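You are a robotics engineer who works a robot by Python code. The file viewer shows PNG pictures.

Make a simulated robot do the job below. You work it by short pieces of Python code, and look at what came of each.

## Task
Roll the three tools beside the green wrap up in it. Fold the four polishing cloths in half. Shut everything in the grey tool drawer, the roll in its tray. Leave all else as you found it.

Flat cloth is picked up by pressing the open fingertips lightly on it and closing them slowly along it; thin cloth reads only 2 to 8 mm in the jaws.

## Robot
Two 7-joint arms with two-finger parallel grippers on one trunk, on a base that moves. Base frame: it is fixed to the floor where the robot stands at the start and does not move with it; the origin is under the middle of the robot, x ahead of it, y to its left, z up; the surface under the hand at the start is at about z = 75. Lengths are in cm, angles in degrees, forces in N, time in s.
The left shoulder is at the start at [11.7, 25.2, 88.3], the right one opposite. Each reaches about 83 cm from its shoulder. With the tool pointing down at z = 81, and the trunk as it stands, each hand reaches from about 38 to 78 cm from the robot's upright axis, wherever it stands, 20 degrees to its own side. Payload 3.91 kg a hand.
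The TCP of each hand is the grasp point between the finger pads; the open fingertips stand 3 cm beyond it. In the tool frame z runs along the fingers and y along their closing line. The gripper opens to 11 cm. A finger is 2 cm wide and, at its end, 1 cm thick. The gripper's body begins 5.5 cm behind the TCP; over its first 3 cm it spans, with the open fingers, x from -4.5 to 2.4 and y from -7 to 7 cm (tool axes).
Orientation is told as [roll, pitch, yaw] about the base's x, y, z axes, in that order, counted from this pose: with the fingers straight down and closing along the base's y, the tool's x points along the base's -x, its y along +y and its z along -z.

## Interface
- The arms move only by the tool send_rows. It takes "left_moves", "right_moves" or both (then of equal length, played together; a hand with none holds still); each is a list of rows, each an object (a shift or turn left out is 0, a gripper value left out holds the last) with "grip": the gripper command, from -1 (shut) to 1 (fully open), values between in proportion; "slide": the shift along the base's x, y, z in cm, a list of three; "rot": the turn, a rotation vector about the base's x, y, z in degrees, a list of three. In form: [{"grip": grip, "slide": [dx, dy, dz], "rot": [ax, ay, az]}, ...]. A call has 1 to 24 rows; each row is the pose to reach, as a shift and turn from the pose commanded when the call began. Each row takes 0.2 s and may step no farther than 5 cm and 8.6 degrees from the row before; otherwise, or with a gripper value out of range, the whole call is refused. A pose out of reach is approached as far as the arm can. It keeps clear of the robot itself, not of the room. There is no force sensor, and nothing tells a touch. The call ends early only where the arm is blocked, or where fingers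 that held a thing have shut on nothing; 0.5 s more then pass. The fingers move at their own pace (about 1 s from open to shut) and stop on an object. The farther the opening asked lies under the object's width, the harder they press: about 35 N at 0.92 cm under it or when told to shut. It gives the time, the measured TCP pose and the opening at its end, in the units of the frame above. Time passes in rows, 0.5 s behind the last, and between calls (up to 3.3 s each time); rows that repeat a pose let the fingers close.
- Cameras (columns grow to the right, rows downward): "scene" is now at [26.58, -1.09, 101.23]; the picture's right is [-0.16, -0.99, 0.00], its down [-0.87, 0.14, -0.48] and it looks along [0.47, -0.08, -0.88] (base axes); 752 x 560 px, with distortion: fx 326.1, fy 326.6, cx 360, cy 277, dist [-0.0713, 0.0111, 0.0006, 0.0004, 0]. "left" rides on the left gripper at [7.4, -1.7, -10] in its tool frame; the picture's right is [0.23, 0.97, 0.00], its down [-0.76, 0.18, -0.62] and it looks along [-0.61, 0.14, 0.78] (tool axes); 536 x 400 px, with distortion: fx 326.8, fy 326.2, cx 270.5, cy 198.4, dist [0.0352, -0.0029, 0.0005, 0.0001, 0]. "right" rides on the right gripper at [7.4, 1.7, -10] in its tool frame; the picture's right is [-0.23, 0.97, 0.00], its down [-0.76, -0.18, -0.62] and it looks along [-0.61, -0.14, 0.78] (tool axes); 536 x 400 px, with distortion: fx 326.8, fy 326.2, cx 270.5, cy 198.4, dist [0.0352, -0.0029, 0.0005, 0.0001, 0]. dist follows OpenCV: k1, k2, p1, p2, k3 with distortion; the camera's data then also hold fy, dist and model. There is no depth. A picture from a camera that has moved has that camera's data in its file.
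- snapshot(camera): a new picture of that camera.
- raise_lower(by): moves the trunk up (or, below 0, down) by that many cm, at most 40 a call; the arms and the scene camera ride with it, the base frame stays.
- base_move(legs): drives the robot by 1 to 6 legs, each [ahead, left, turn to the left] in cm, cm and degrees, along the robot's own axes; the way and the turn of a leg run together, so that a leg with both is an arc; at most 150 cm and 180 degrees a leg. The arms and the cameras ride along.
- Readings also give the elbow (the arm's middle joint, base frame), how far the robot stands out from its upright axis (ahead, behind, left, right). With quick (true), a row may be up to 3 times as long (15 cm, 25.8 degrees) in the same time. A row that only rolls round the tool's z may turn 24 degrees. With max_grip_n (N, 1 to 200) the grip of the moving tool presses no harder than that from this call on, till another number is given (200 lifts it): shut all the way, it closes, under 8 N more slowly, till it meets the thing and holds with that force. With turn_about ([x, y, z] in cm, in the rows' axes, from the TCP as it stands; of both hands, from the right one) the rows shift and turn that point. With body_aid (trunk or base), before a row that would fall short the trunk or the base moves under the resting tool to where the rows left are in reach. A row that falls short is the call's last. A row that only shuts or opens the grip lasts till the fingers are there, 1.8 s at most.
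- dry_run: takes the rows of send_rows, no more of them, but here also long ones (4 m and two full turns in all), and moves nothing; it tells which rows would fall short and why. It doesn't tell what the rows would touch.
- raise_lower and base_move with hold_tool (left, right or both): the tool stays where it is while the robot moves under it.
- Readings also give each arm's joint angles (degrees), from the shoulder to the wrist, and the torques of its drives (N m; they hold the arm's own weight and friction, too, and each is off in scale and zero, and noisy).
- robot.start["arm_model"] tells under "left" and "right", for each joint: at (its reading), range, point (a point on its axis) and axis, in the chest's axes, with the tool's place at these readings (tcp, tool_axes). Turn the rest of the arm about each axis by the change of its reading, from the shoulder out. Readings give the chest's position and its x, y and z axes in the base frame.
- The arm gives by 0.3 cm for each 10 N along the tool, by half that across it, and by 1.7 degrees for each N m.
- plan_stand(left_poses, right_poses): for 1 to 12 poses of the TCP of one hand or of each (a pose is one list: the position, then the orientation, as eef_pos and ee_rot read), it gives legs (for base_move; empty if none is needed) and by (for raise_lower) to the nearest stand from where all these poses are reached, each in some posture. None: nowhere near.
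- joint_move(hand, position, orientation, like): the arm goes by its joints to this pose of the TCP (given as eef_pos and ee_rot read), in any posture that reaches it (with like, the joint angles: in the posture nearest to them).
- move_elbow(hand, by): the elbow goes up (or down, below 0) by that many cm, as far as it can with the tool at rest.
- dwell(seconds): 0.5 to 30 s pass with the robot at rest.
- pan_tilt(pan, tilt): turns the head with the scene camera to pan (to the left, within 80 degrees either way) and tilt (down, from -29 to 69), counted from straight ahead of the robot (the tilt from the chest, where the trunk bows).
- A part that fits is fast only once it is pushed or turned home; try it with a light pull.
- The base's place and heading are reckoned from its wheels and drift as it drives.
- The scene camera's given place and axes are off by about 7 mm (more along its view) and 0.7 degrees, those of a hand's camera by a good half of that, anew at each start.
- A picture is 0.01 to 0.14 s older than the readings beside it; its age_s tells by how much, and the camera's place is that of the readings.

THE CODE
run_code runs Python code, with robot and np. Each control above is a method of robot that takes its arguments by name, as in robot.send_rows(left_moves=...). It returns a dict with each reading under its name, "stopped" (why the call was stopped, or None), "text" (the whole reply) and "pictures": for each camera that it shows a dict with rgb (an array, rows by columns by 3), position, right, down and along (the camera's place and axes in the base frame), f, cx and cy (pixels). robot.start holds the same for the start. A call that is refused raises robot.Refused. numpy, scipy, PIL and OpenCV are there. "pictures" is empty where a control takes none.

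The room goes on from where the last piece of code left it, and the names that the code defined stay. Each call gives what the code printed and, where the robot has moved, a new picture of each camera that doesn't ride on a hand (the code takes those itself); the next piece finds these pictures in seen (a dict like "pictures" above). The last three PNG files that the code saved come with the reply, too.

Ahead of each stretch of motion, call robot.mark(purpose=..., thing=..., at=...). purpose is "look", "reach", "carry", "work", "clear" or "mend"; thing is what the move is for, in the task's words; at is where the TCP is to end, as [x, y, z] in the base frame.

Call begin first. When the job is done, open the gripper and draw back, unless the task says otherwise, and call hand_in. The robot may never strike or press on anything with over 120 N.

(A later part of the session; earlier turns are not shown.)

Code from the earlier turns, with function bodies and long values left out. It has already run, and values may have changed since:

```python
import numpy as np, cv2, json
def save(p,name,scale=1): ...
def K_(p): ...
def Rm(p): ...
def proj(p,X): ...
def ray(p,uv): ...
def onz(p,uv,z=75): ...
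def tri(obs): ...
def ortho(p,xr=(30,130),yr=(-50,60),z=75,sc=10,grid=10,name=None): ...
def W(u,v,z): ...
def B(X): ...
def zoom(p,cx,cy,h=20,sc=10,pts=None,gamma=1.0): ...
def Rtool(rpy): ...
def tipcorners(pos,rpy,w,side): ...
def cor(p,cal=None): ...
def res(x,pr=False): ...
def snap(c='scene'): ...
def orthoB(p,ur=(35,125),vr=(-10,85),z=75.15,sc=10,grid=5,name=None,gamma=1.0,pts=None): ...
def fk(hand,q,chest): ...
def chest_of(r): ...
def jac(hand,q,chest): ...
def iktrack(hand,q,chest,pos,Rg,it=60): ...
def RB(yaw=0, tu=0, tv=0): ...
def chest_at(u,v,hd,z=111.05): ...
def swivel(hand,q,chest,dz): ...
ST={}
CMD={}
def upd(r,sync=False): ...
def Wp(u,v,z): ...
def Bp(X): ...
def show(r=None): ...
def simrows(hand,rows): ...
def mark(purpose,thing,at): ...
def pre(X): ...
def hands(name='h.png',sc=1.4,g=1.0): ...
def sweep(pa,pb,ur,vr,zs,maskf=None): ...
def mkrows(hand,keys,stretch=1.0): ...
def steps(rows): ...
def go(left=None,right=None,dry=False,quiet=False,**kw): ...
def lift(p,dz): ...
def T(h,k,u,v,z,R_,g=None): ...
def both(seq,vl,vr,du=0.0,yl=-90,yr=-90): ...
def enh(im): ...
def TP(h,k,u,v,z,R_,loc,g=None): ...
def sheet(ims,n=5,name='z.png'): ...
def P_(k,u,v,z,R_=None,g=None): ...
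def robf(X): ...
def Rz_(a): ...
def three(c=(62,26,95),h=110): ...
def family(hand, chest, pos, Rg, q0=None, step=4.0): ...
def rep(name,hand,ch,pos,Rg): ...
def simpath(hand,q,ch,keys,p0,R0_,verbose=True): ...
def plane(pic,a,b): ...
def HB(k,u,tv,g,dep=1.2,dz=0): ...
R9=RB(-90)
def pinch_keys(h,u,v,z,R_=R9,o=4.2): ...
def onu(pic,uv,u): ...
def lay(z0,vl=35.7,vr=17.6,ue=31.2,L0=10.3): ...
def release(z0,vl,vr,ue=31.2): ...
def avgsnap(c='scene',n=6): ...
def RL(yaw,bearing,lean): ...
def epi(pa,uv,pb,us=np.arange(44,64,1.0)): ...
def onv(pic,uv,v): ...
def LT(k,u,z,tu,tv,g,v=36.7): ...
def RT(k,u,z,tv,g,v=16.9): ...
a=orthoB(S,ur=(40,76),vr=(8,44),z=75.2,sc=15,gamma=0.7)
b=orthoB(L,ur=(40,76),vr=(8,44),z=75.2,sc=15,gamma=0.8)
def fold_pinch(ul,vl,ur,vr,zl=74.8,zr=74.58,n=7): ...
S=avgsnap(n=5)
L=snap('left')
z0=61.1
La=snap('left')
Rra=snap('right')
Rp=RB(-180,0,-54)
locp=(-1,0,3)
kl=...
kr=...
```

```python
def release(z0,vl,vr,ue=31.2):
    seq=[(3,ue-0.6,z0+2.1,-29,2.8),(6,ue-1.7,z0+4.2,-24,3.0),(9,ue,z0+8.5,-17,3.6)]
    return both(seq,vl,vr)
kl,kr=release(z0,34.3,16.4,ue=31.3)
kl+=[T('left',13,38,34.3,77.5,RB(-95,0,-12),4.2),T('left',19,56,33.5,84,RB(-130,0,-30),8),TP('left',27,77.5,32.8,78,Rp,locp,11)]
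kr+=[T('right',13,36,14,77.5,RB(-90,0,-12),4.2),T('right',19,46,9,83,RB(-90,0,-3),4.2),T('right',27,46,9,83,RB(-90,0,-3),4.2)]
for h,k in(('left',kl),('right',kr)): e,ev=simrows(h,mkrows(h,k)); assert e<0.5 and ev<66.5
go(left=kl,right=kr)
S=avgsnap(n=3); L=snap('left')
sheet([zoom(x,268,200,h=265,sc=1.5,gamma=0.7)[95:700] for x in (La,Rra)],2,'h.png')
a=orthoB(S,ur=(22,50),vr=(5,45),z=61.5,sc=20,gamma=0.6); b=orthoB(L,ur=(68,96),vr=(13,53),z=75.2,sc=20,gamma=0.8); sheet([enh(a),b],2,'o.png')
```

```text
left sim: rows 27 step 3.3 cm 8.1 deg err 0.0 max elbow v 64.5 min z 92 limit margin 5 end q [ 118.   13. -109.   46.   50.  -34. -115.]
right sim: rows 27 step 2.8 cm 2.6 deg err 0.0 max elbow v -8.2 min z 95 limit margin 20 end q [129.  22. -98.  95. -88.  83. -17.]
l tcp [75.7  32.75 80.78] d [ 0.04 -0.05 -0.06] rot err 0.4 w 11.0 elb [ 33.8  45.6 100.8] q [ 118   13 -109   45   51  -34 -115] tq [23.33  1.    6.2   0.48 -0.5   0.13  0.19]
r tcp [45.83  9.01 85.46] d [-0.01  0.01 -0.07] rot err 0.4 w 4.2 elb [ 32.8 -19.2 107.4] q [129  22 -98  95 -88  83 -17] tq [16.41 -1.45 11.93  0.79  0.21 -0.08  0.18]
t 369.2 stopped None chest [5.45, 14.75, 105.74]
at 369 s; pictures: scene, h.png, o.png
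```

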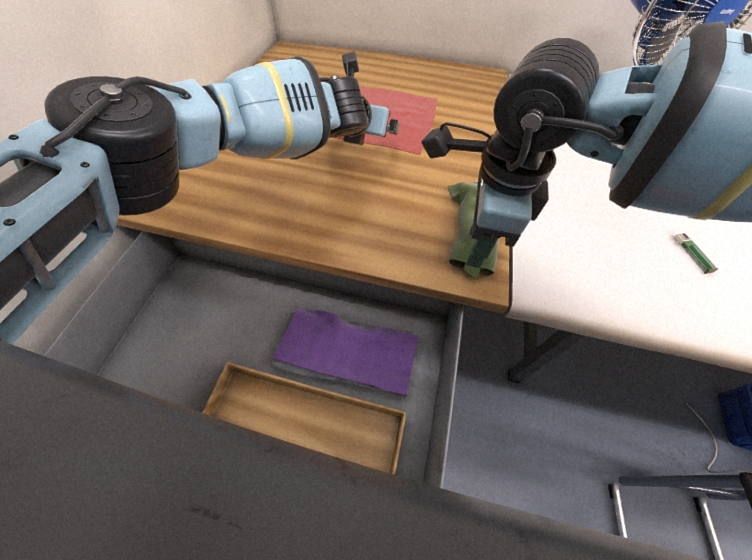

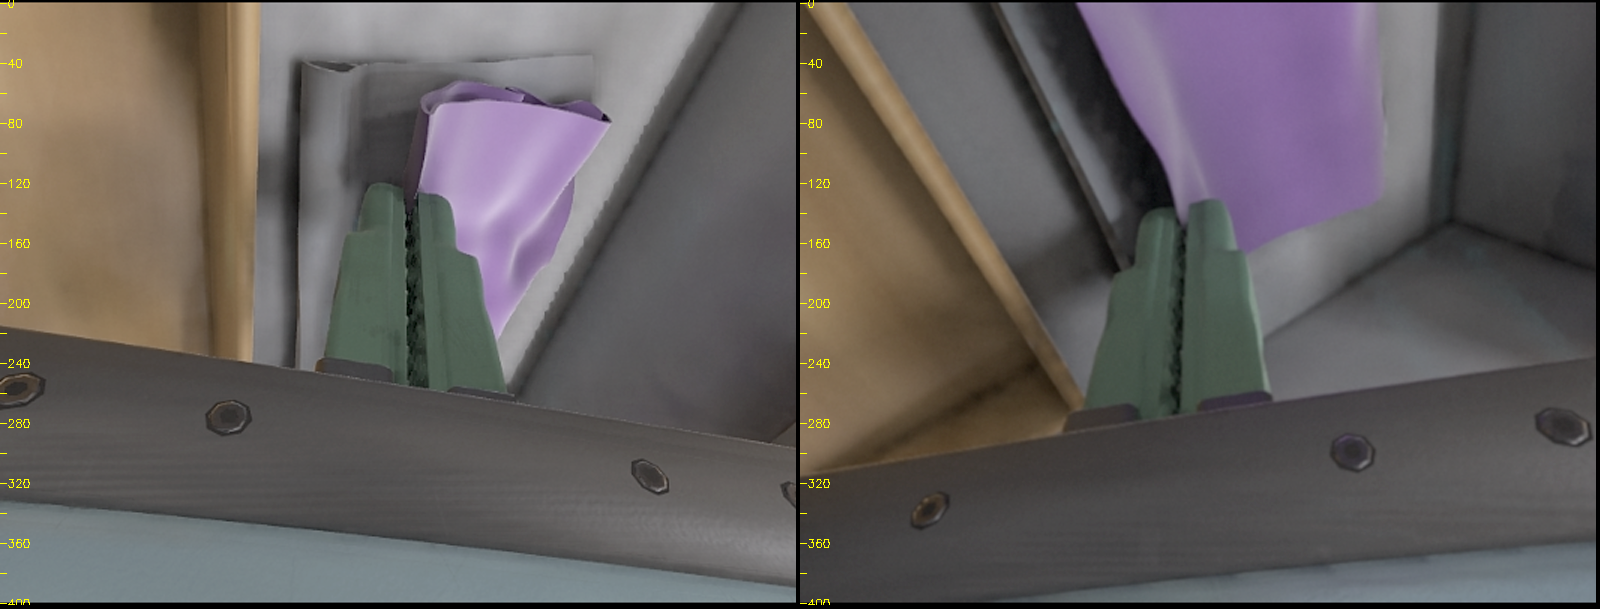

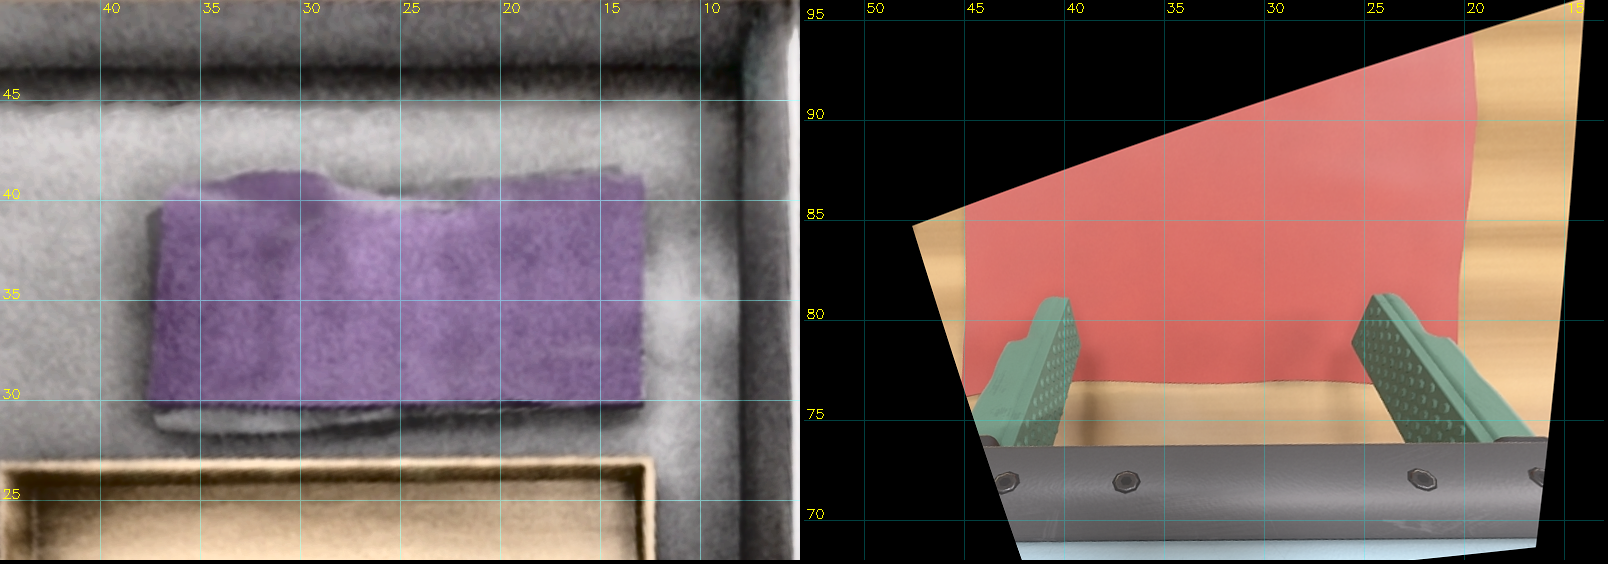

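```python
go(left=[TP('left',3,78.6,32.6,75.7,Rp,locp,11),TP('left',5,78.6,32.6,74.8,Rp,locp,11)])
dl=ST['left_eef_pos'][2]-CMD['left'][0][2]; print(dl)
L=snap('left'); save(zoom(L,268,200,h=265,sc=2,gamma=0.8)[130:930],'h.png')
```

```text
l tcp [76.77 32.61 77.83] d [0.01 0.01 0.19] rot err 0.9 w 10.98 elb [33.6 42.5 98.1] q [ 113    8 -108   33   53  -28 -120] tq [20.   -0.26  3.49  1.09 -0.22 -0.07 -0.13]
r tcp [45.8   9.03 85.48] d [-0.04  0.03 -0.05] rot err 0.4 w 4.2 elb [ 32.8 -19.2 107.4] q [129  22 -98  95 -88  83 -17] tq [16.25 -1.09 12.18  0.89  0.16 -0.01  0.19]
t 370.6 stopped None chest [5.41, 14.77, 105.75]
0.18762724874763137
at 371 s; pictures: scene, h.png
```

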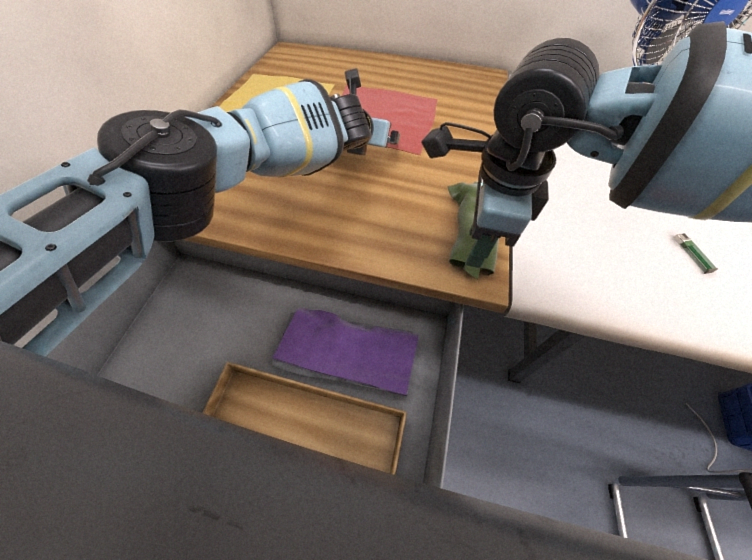

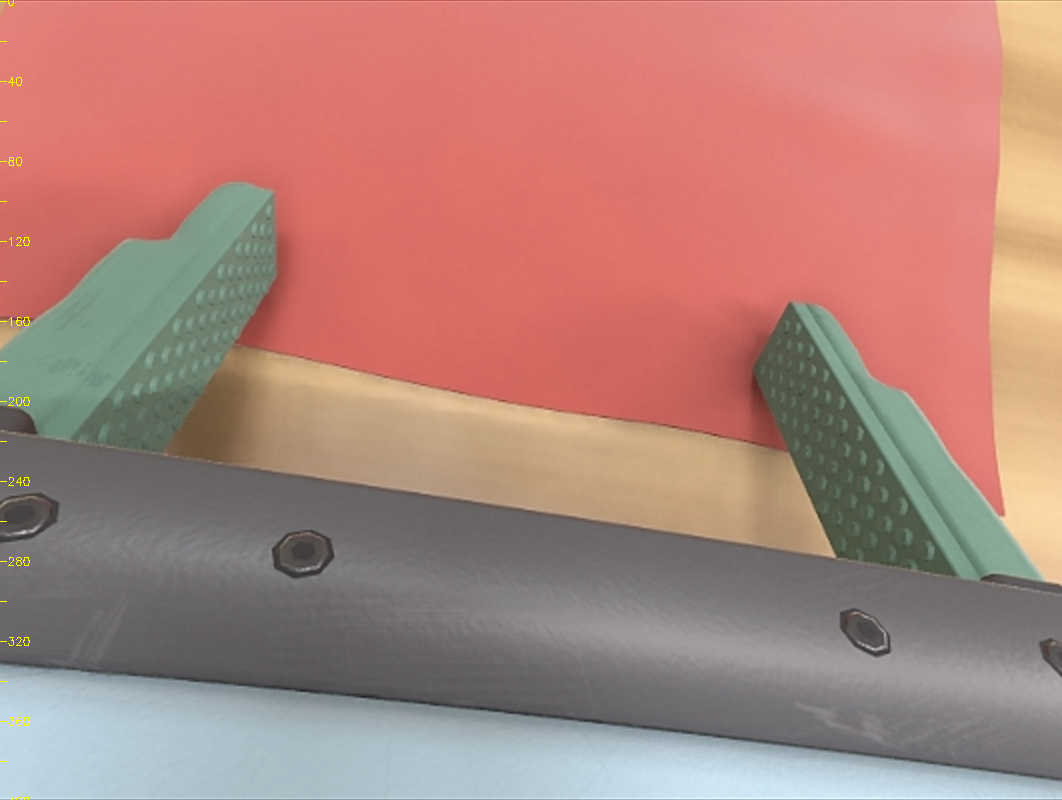

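```python
mark('carry','red polishing cloth',Wp(45,27.6,78.5))
def drag(p0,p1,t0,t1,z0,z1,n,yaw0=-180,yaw1=-180):
    ks=[]
    for f in np.linspace(0,1,7)[1:]:
        s=f*f*(3-2*f)*0.35+0.65*f
        ks.append(TP('left',1+n*f,p0[0]+(p1[0]-p0[0])*s,p0[1]+(p1[1]-p0[1])*s,z0+(z1-z0)*s,RL(yaw0+(yaw1-yaw0)*s,yaw0+(yaw1-yaw0)*s+180,t0+(t1-t0)*s),locp,11))
    return [TP('left',1,p0[0],p0[1],z0,RL(yaw0,yaw0+180,t0),locp,11)]+ks
print(np.abs(RL(-180,0,54)-Rp).max())
kl=drag((78.6,32.6),(45.7,27.6),54,22,74.6,74.7,20)
e,ev=simrows('left',mkrows('left',kl)); assert e<0.5 and ev<66.5
go(left=kl)
S=snap(); L=snap('left')
save(zoom(L,268,200,h=265,sc=2,gamma=0.8)[130:930],'h.png')
orthoB(S,ur=(40,80),vr=(5,50),z=75.2,sc=18,gamma=0.7,name='o.png')
```

```text
0.0
left sim: rows 21 step 1.9 cm 1.9 deg err 0.0 max elbow v 56.0 min z 98 limit margin 30 end q [ 126.   32. -109.  112.   62.  -70.  -92.]
l tcp [45.66 27.5  78.57] d [ 0.15 -0.1   0.44] rot err 0.8 w 11.0 elb [ 30.7  55.9 105.5] q [ 127   32 -109  112   63  -70  -91] tq [11.91 -0.2   4.34  2.66  0.93 -0.28  0.04]
r tcp [45.8   9.01 85.48] d [-0.04  0.01 -0.05] rot err 0.4 w 4.2 elb [ 32.8 -19.2 107.4] q [129  22 -98  95 -88  83 -17] tq [16.57 -1.33 12.13  0.94  0.13 -0.03  0.23]
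t 375.1 stopped None chest [5.41, 14.76, 105.7]
at 375 s; pictures: scene, h.png, o.png
```

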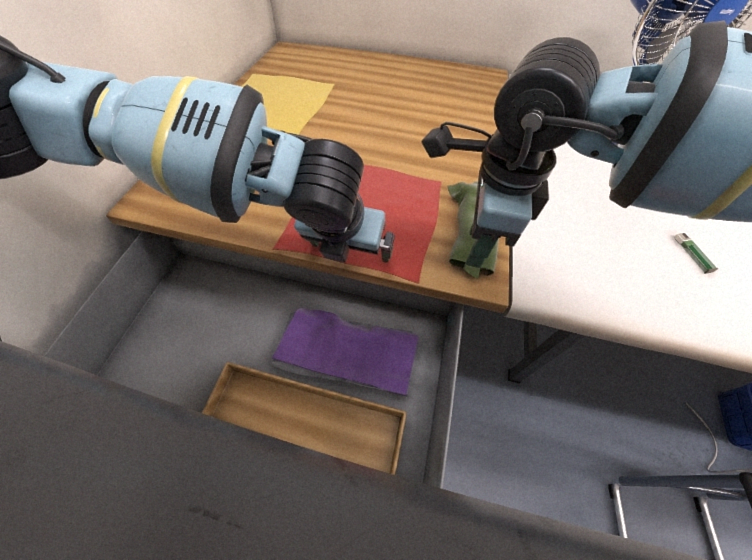

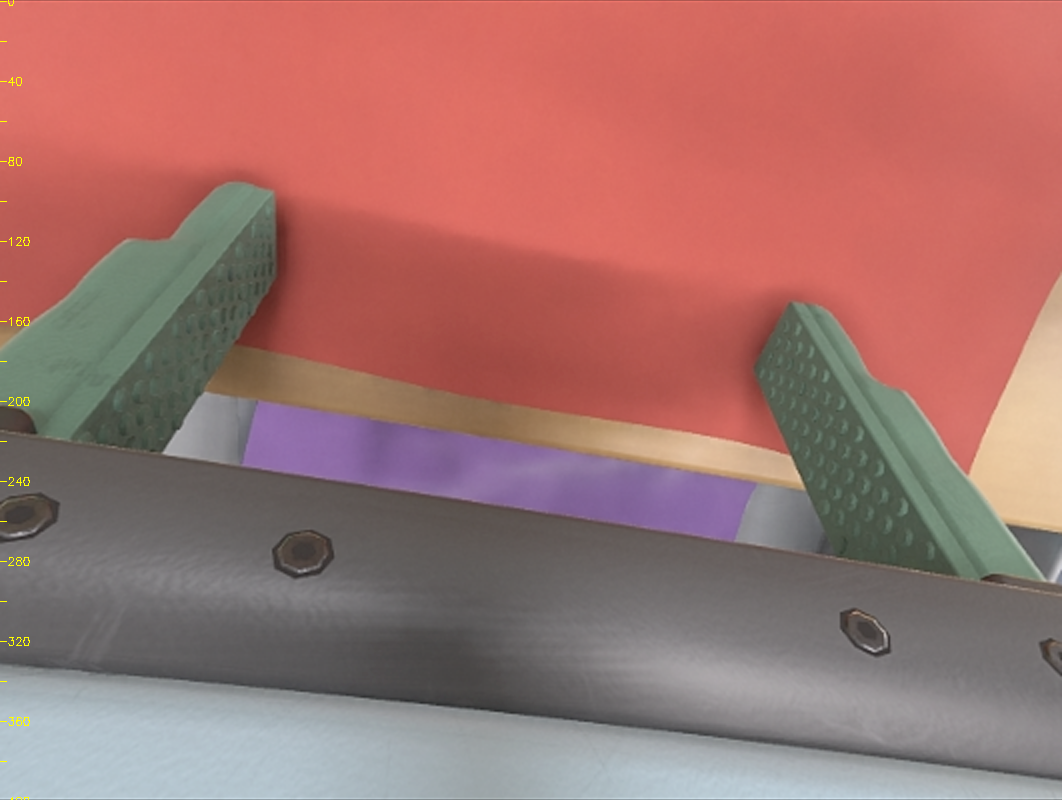

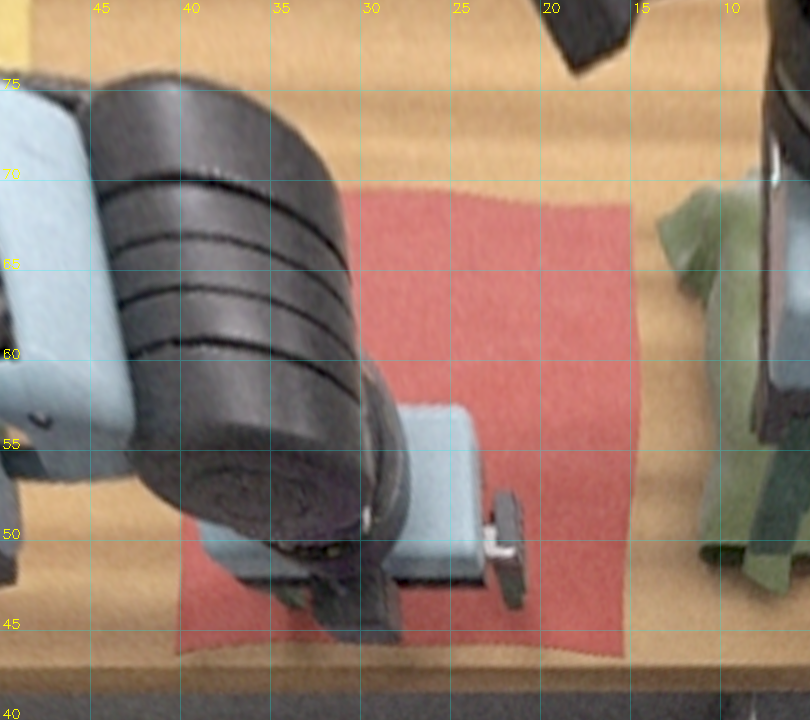

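```python
mark('reach','red polishing cloth',Wp(56.4,27.1,78))
def to_pinch(pre_l,pre_r,ul,vl,ur,vr,n,zl=74.8,zr=74.58):
    kl=pre_l+[T('left',n-4,ul-0.2,vl-0.1,77.8,R9,4.2),T('left',n-2,ul,vl,75.7,R9,4.2),T('left',n,ul,vl,zl,R9,4.2)]
    kr=pre_r+[T('right',n-4,ur-0.3,vr-0.3,77.8,R9,4.2),T('right',n-2,ur,vr,75.6,R9,4.2),T('right',n,ur,vr,zr,R9,4.2)]
    for h,k in(('left',kl),('right',kr)): e,ev=simrows(h,mkrows(h,k)); assert e<0.5 and ev<66.5
    go(left=kl,right=kr)
pl=[TP('left',2,45.9,27.7,76.5,RL(-178,0,21),locp,10.5),T('left',8,51,32.5,80,RB(-132,0,-9),7)]
pr=[T('right',7,49,10.5,82.3,RB(-90,0,-2),4.2)]
to_pinch(pl,pr,56.6,36.3,56.2,18.0,19)
S=snap(); orthoB(S,ur=(40,80),vr=(5,50),z=75.2,sc=18,gamma=0.7,name='o.png')
```

```text
left sim: rows 19 step 1.5 cm 10.0 deg err 0.0 max elbow v 57.5 min z 103 limit margin 32 end q [ 121.   27. -101.   68.   93.  -79.  -50.]
right sim: rows 19 step 1.7 cm 0.3 deg err 0.0 max elbow v -2.1 min z 101 limit margin 15 end q [118.  -8. -99.  39. -87.  81. -43.]
l tcp [56.6  36.24 78.47] d [ 0.   -0.06  0.4 ] rot err 0.5 w 4.2 elb [ 31.8  53.6 103.1] q [ 121   27 -100   68   93  -79  -49] tq [16.81 -0.29  5.81  1.45  0.05 -0.01  0.07]
r tcp [56.18 17.97 77.53] d [-0.02 -0.03  0.42] rot err 0.4 w 4.17 elb [ 33.4  -2.2 101.1] q [118  -7 -98  40 -88  81 -43] tq [13.97 -2.01  5.29  1.93  0.37 -0.06  0.23]
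t 380.3 stopped None chest [5.32, 14.8, 105.74]
at 380 s; pictures: scene, o.png
```

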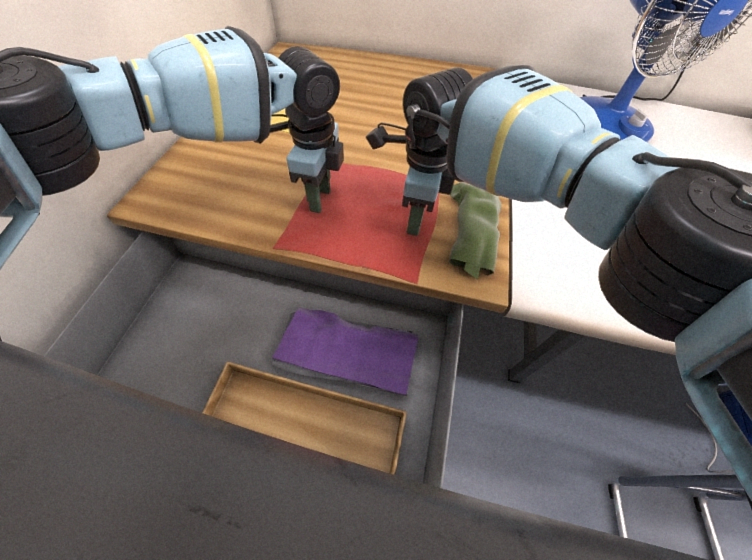

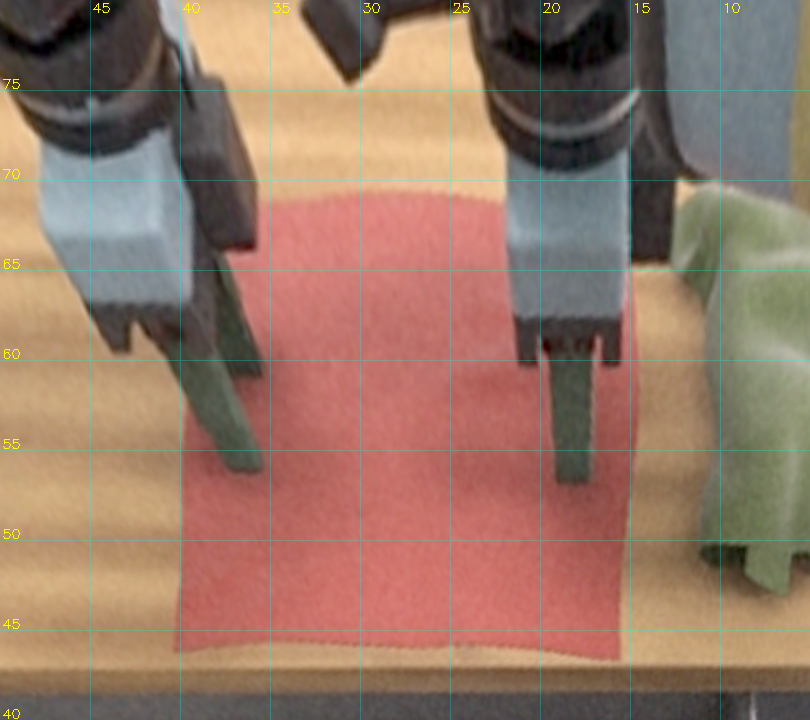

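```python
mark('work','red polishing cloth',Wp(47,26,92))
def pinch_lift(ul,vl,ur,vr,zl=74.8,zr=74.58):
    go(left=pinch_keys('left',ul,vl,zl),right=pinch_keys('right',ur,vr,zr),max_grip_n=25)
    assert ST['left_width']>0.1 and ST['right_width']>0.1
    w=np.hypot(vl-vr,ul-ur)+0.2; c=(vl+vr)/2; c2=(c+26.2)/2
    kl=[T('left',3,ul-0.1,vl,77.5,R9,0),T('left',9,54.2,c2+w/2,87.7,R9,0),T('left',13,47,26.2+w/2,89.7,R9,0)]
    kr=[T('right',3,ur-0.1,vr,77.5,R9,0),T('right',9,54,c2-w/2,87.7,R9,0),T('right',13,47,26.2-w/2,89.7,R9,0)]
    go(left=kl,right=kr); return w
w=pinch_lift(56.6,36.3,56.2,18.0)
S,L,Rr=three((47,26,84),h=100)
```

```text
l tcp [56.57 36.26 78.47] d [-0.03 -0.04  0.4 ] rot err 0.6 w 0.22 elb [ 31.8  53.7 103. ] q [ 121   28 -100   68   93  -79  -49] tq [16.46  0.42  5.74  0.88 -0.15 -0.19  0.01]
r tcp [56.15 18.11 77.55] d [-0.05  0.11  0.44] rot err 0.5 w 0.36 elb [ 33.4  -2.  101.1] q [118  -8 -98  39 -88  81 -43] tq [14.14 -0.89  4.77  0.9   0.11  0.05  0.21]
t 384.0 stopped None chest [5.3, 14.81, 105.74]
l tcp [46.97 35.4  92.9 ] d [-0.03 -0.05 -0.07] rot err 0.3 w 0.22 elb [ 28.   59.5 110.8] q [136  39 -96  97 101 -91 -33] tq [17.89 -0.57  8.84 -0.19 -0.09 -0.41  0.08]
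r tcp [47.02 16.95 92.13] d [ 0.02 -0.   -0.1 ] rot err 0.4 w 0.22 elb [ 33.9 -11.  110.1] q [133   8 -92  78 -80  91 -20] tq [16.83 -0.28 11.11  0.15  0.08  0.23  0.27]
t 387.2 stopped None chest [5.47, 14.77, 105.8]
at 388 s; pictures: scene, s.png, h.png
```

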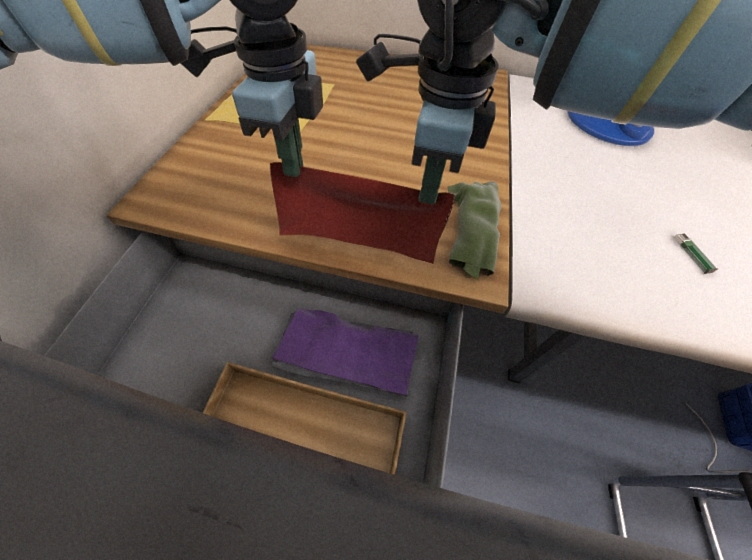

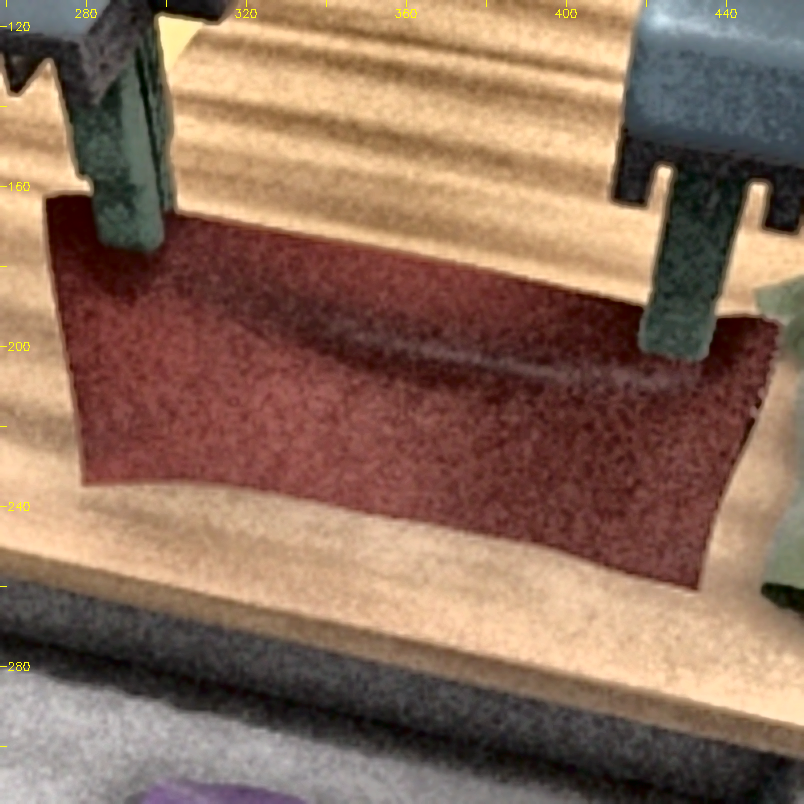

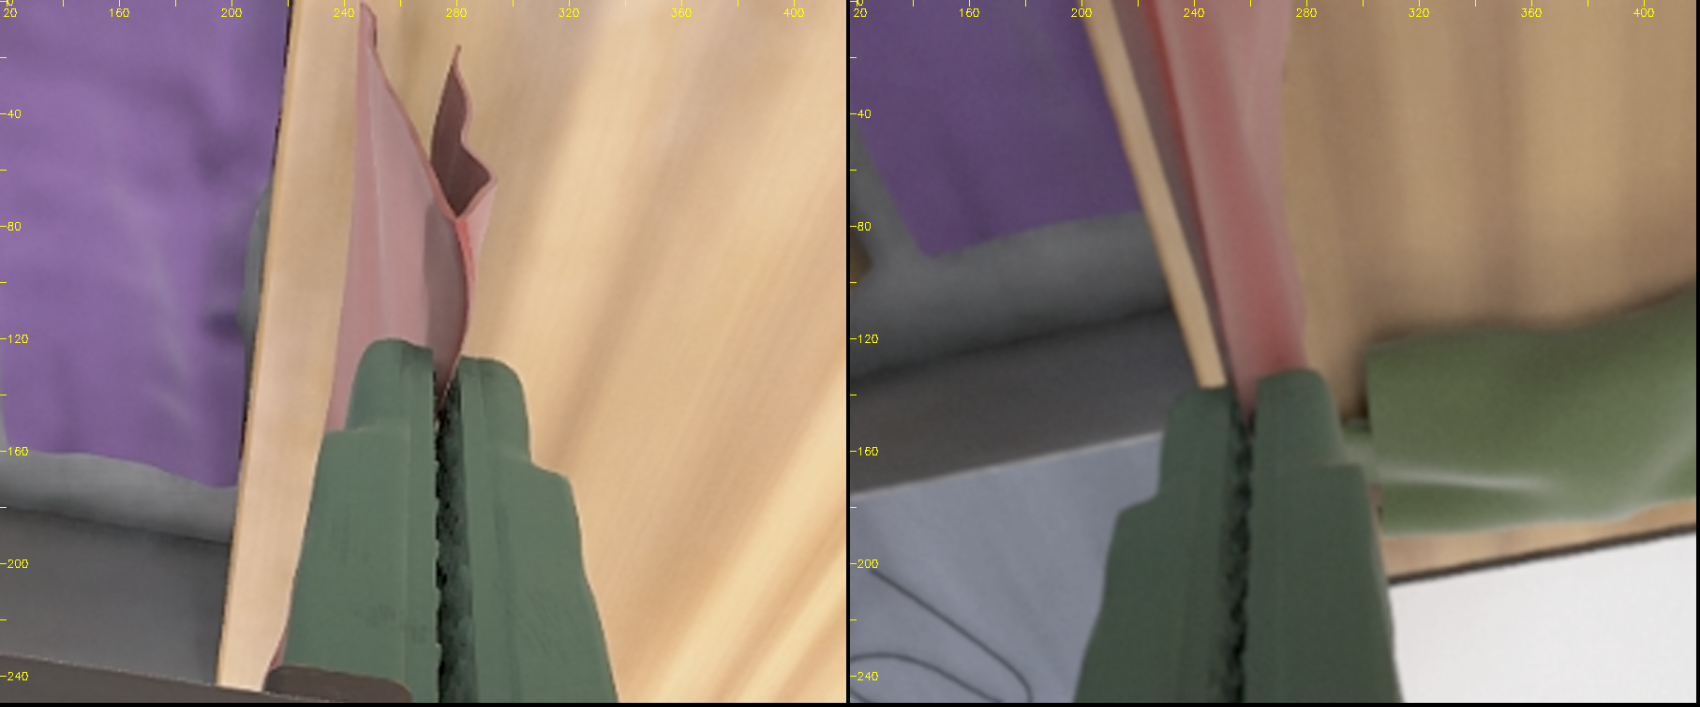

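```python
for q in[(279,235),(433,261),(360,242)]: print(q,onu(S,q,45.3))
def lay2(z0,vl,vr,ue=30.4,L0=11.0):
    zc=z0+L0
    seq=[(5,41.7,84.5,-18,0),(10,41.2,zc+2.4,-36,0),(12,40.6,zc+0.3,-38,0),(15,37.8,zc-2.0,-37,0),(19,34.0,z0+5.4,-33,0),(22,ue+1.3,z0+2.9,-29,0),(24,ue,z0+2.0,-27,0)]
    return both(seq,vl,vr)
mark('carry','red polishing cloth',Wp(29,25.3,66.5))
z0=61.9
kl,kr=lay2(z0,25.3+w/2,25.3-w/2)
for h,k in(('left',kl),('right',kr)): e,ev=simrows(h,mkrows(h,k)); assert e<0.5 and ev<66.5
go(left=kl,right=kr)
La=snap('left'); Rra=snap('right')
sheet([zoom(x,268,200,h=265,sc=1.5,gamma=0.7)[95:700] for x in (La,Rra)],2,'h.png')
```

```text
(279, 235) [45.3  39.31 77.25]
(433, 261) [45.3  14.03 79.19]
(360, 242) [45.3  25.38 79.92]
left sim: rows 24 step 2.2 cm 4.3 deg err 0.0 max elbow v 64.1 min z 95 limit margin 6 end q [ 105.   46. -121.  137.   20.  -79.   19.]
right sim: rows 24 step 2.2 cm 4.3 deg err 0.0 max elbow v -8.6 min z 96 limit margin 23 end q [ 112.    3. -123.  117. -140.   83.   39.]
l tcp [29.03 34.52 66.77] d [-0.01 -0.03 -0.07] rot err 0.5 w 0.22 elb [24.1 63.1 95.2] q [ 105   46 -121  137   20  -78   19] tq [11.76  1.99  5.43  5.43 -0.25 -0.52  0.13]
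r tcp [29.04 16.11 65.99] d [-0.    0.06 -0.11] rot err 0.4 w 0.22 elb [33.1 -8.7 95.9] q [ 111    3 -122  117 -141   84   38] tq [12.26 -2.02  8.67  3.81 -0.11  0.51  0.22]
t 393.8 stopped None chest [5.46, 14.77, 105.76]
at 394 s; pictures: scene, h.png
```

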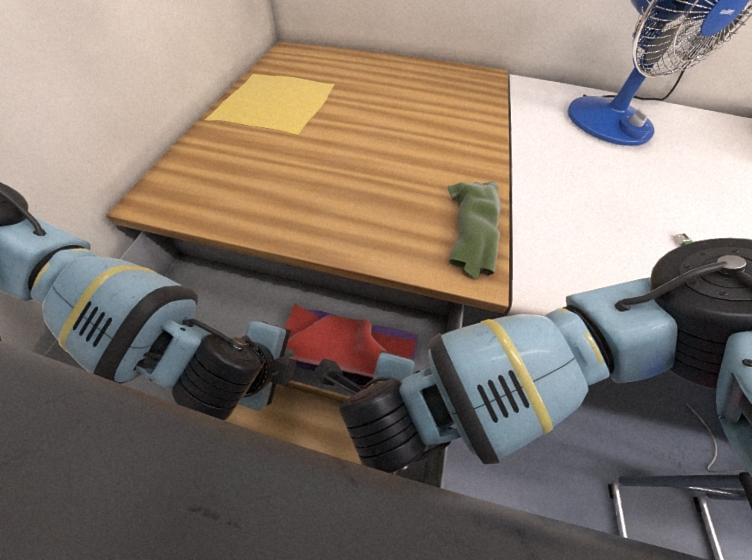

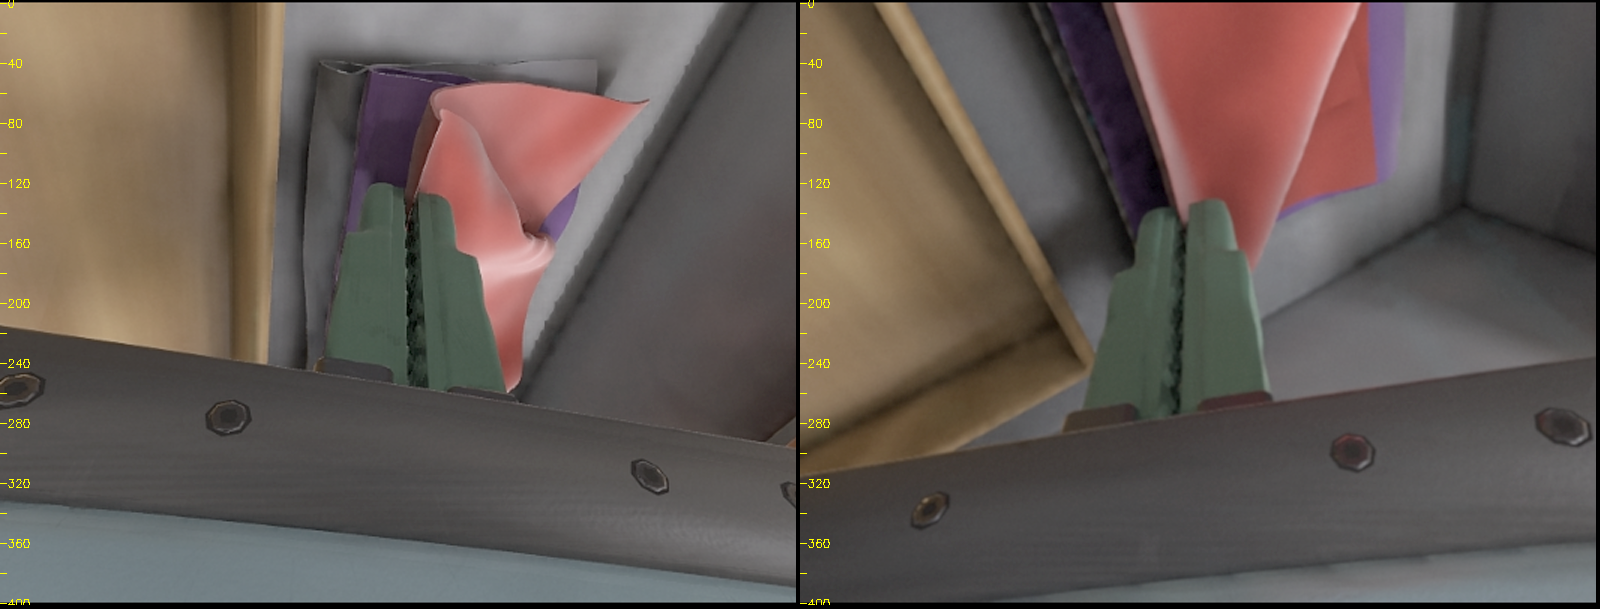

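```python
S=avgsnap(n=5)
save(enh(zoom(S,350,340,h=80,sc=6,gamma=0.6)),'s.png')
sheet([zoom(La,350,140,h=130,sc=3,gamma=0.8),zoom(Rra,320,110,h=130,sc=3,gamma=0.8)],2,'h.png')
```

```text
at 394 s; pictures: s.png, h.png
```

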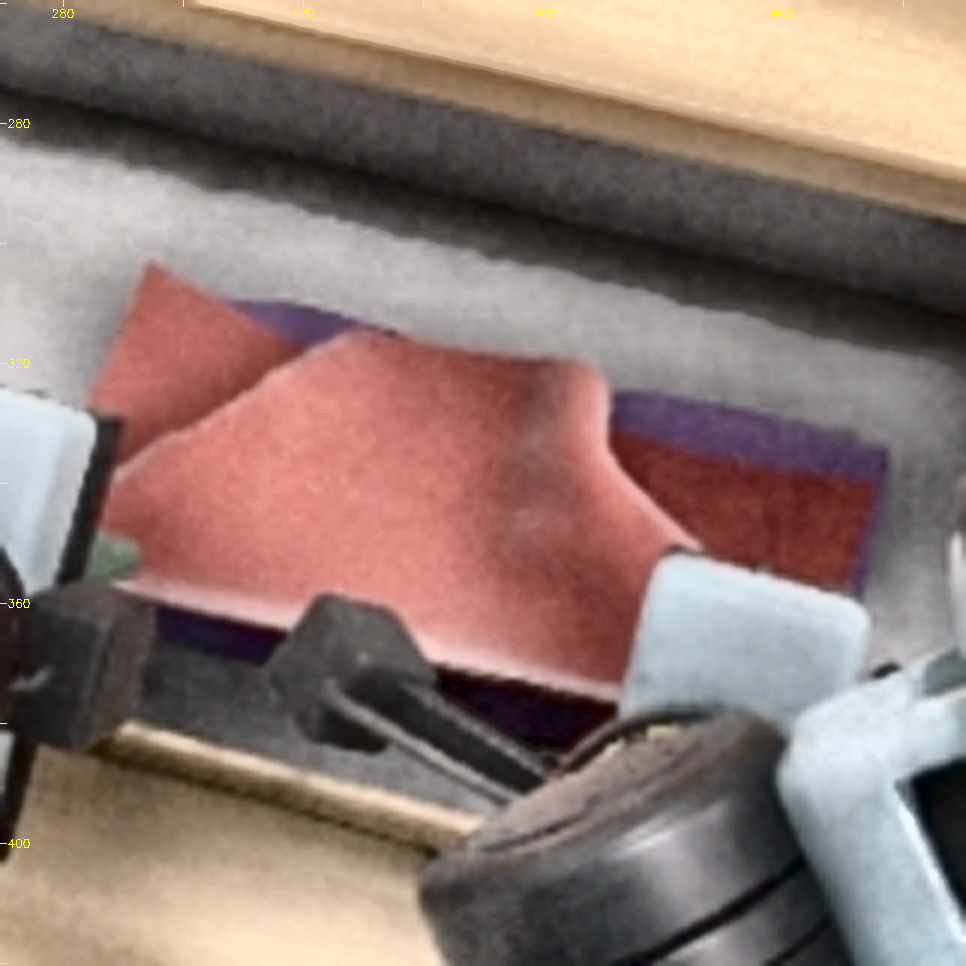

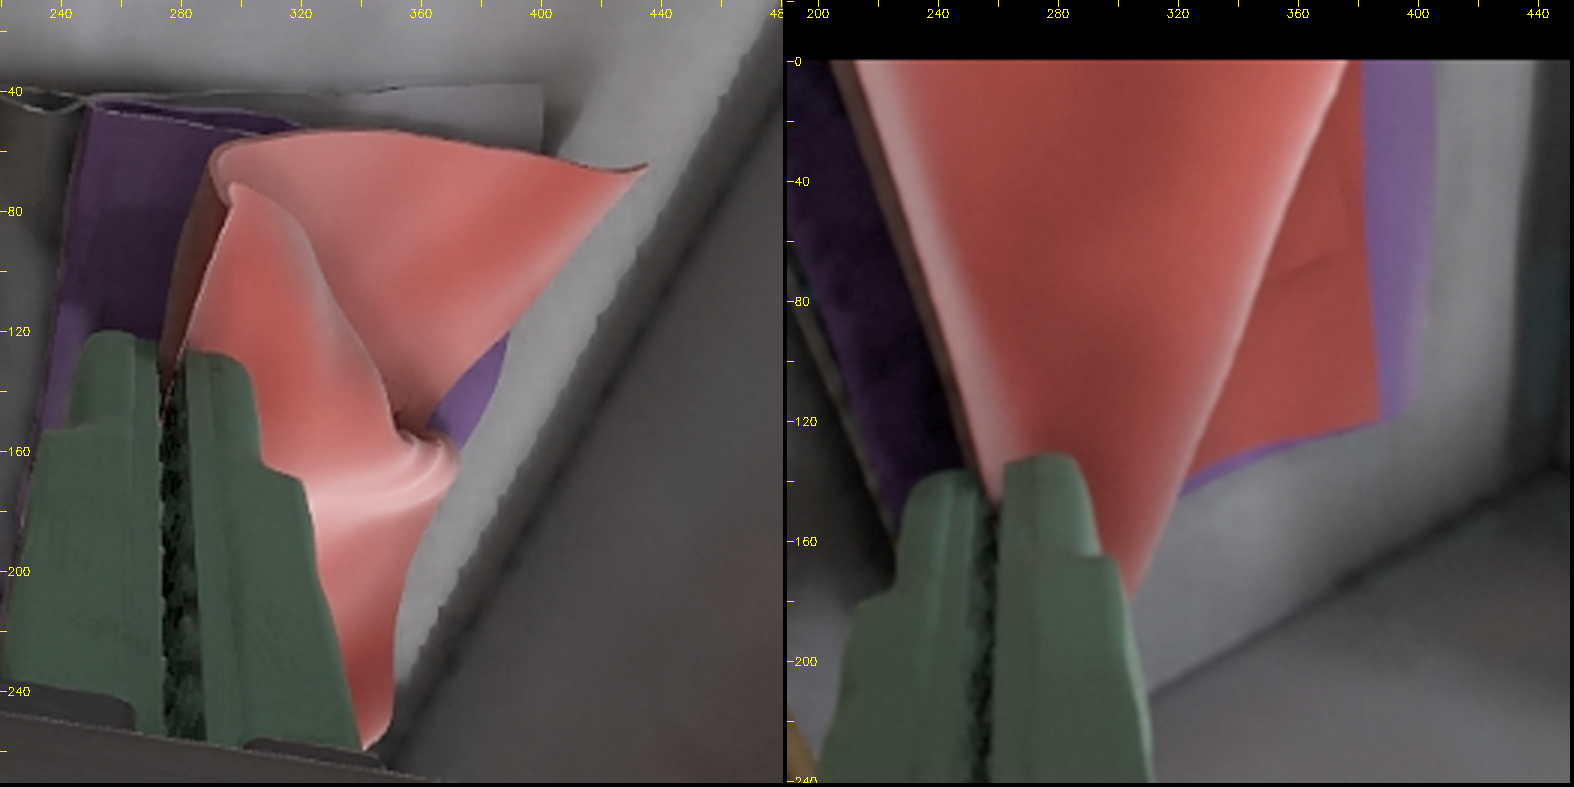

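```python
mark('mend','red polishing cloth',Wp(37.5,25.3,80))
vl_,vr_=25.3+w/2,25.3-w/2
kl,kr=both([(4,33.5,68,-24,0),(8,37,74,-17,0),(11,38.5,77,-12,0)],vl_,vr_)
go(left=kl,right=kr)
S=snap(); La=snap('left'); Rra=snap('right')
save(enh(zoom(S,350,320,h=90,sc=5,gamma=0.6)),'s.png')
sheet([zoom(La,300,110,h=130,sc=3,gamma=0.7),zoom(Rra,270,110,h=130,sc=3,gamma=0.7)],2,'h.png')
```

```text
l tcp [37.87 34.49 80.08] d [-0.   -0.06 -0.12] rot err 0.3 w 0.22 elb [ 25.6  63.4 105.5] q [ 127   47 -106  127   72  -76   -7] tq [15.19  1.38  7.89  1.7  -0.17 -0.38  0.02]
r tcp [37.88 16.08 79.43] d [ 0.    0.03 -0.03] rot err 0.4 w 0.22 elb [ 34.  -13.8 105.7] q [ 126   13 -105  109 -104   77    8] tq [14.06 -0.9  11.08  1.45  0.08  0.46  0.2 ]
t 396.5 stopped None chest [5.45, 14.76, 105.81]
at 397 s; pictures: scene, s.png, h.png
```

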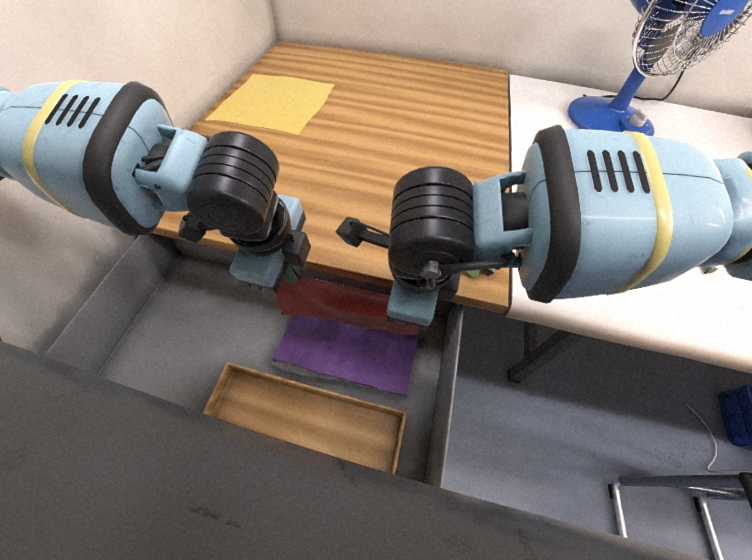

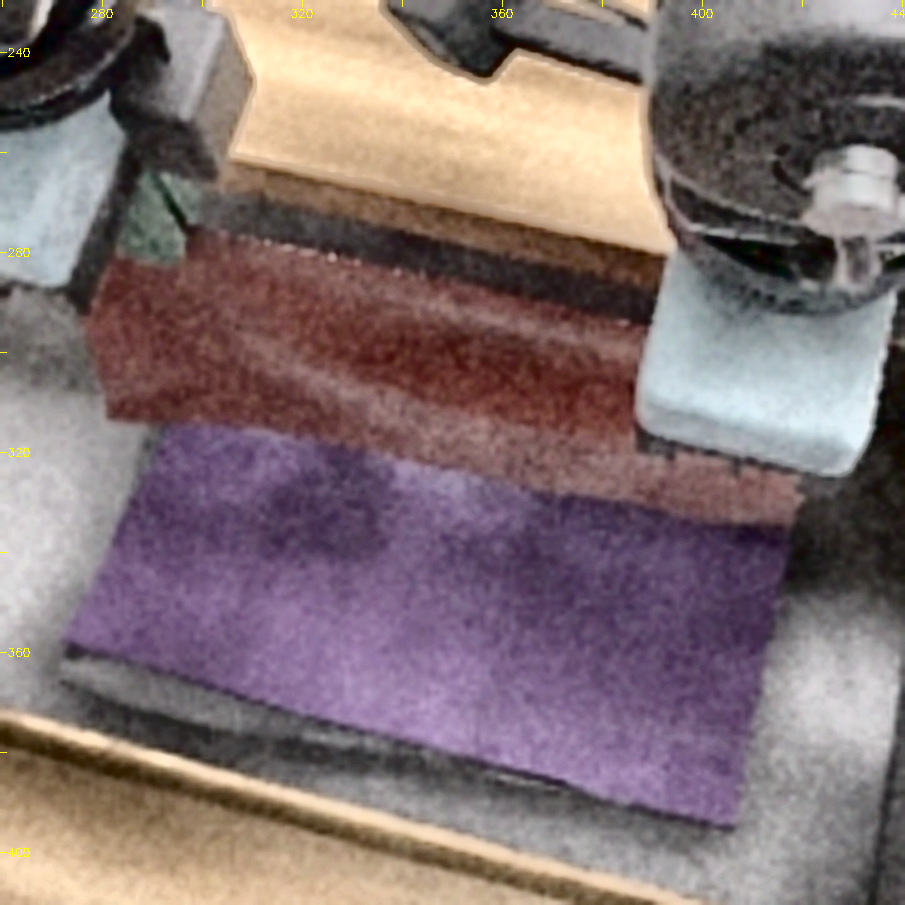

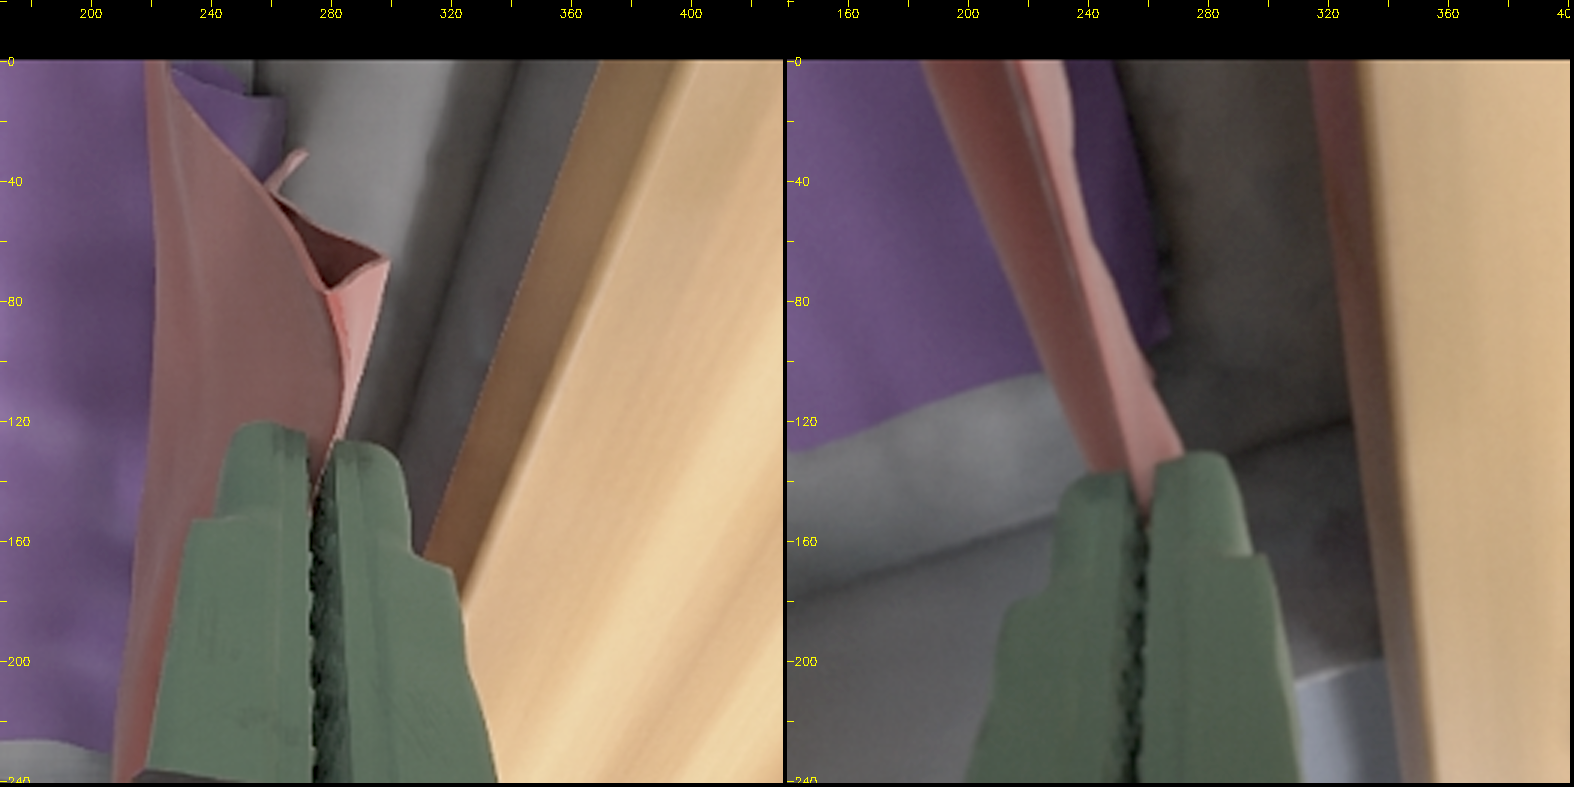

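```python
mark('carry','red polishing cloth',Wp(29,25.3,66.5))
zc=z0+11.2; ue=30.4
seq=[(4,40.9,zc+2.6,-22,0),(7,40.5,zc+0.4,-26,0),(11,37.6,zc-2.0,-28,0),(16,33.8,z0+5.4,-28,0),(20,ue+1.2,z0+2.9,-27,0),(22,ue,z0+2.0,-27,0)]
kl,kr=both(seq,vl_,vr_)
go(left=kl,right=kr)
S=avgsnap(n=3); La=snap('left'); Rra=snap('right')
save(enh(zoom(S,350,340,h=80,sc=6,gamma=0.6)),'s.png')
sheet([zoom(La,350,140,h=130,sc=3,gamma=0.8),zoom(Rra,320,110,h=130,sc=3,gamma=0.8)],2,'h.png')
```

```text
l tcp [28.97 34.5  66.76] d [-0.07 -0.05 -0.08] rot err 0.5 w 0.22 elb [24.1 63.  95.1] q [ 104   46 -121  137   20  -79   19] tq [12.18  1.91  5.74  5.   -0.25 -0.41  0.07]
r tcp [29.02 16.11 66.05] d [-0.02  0.06 -0.05] rot err 0.4 w 0.22 elb [33.2 -8.7 95.9] q [ 111    3 -122  117 -140   84   38] tq [12.42 -1.06  9.49  3.73  0.06  0.51  0.17]
t 402.5 stopped None chest [5.46, 14.75, 105.67]
at 402 s; pictures: scene, s.png, h.png
```

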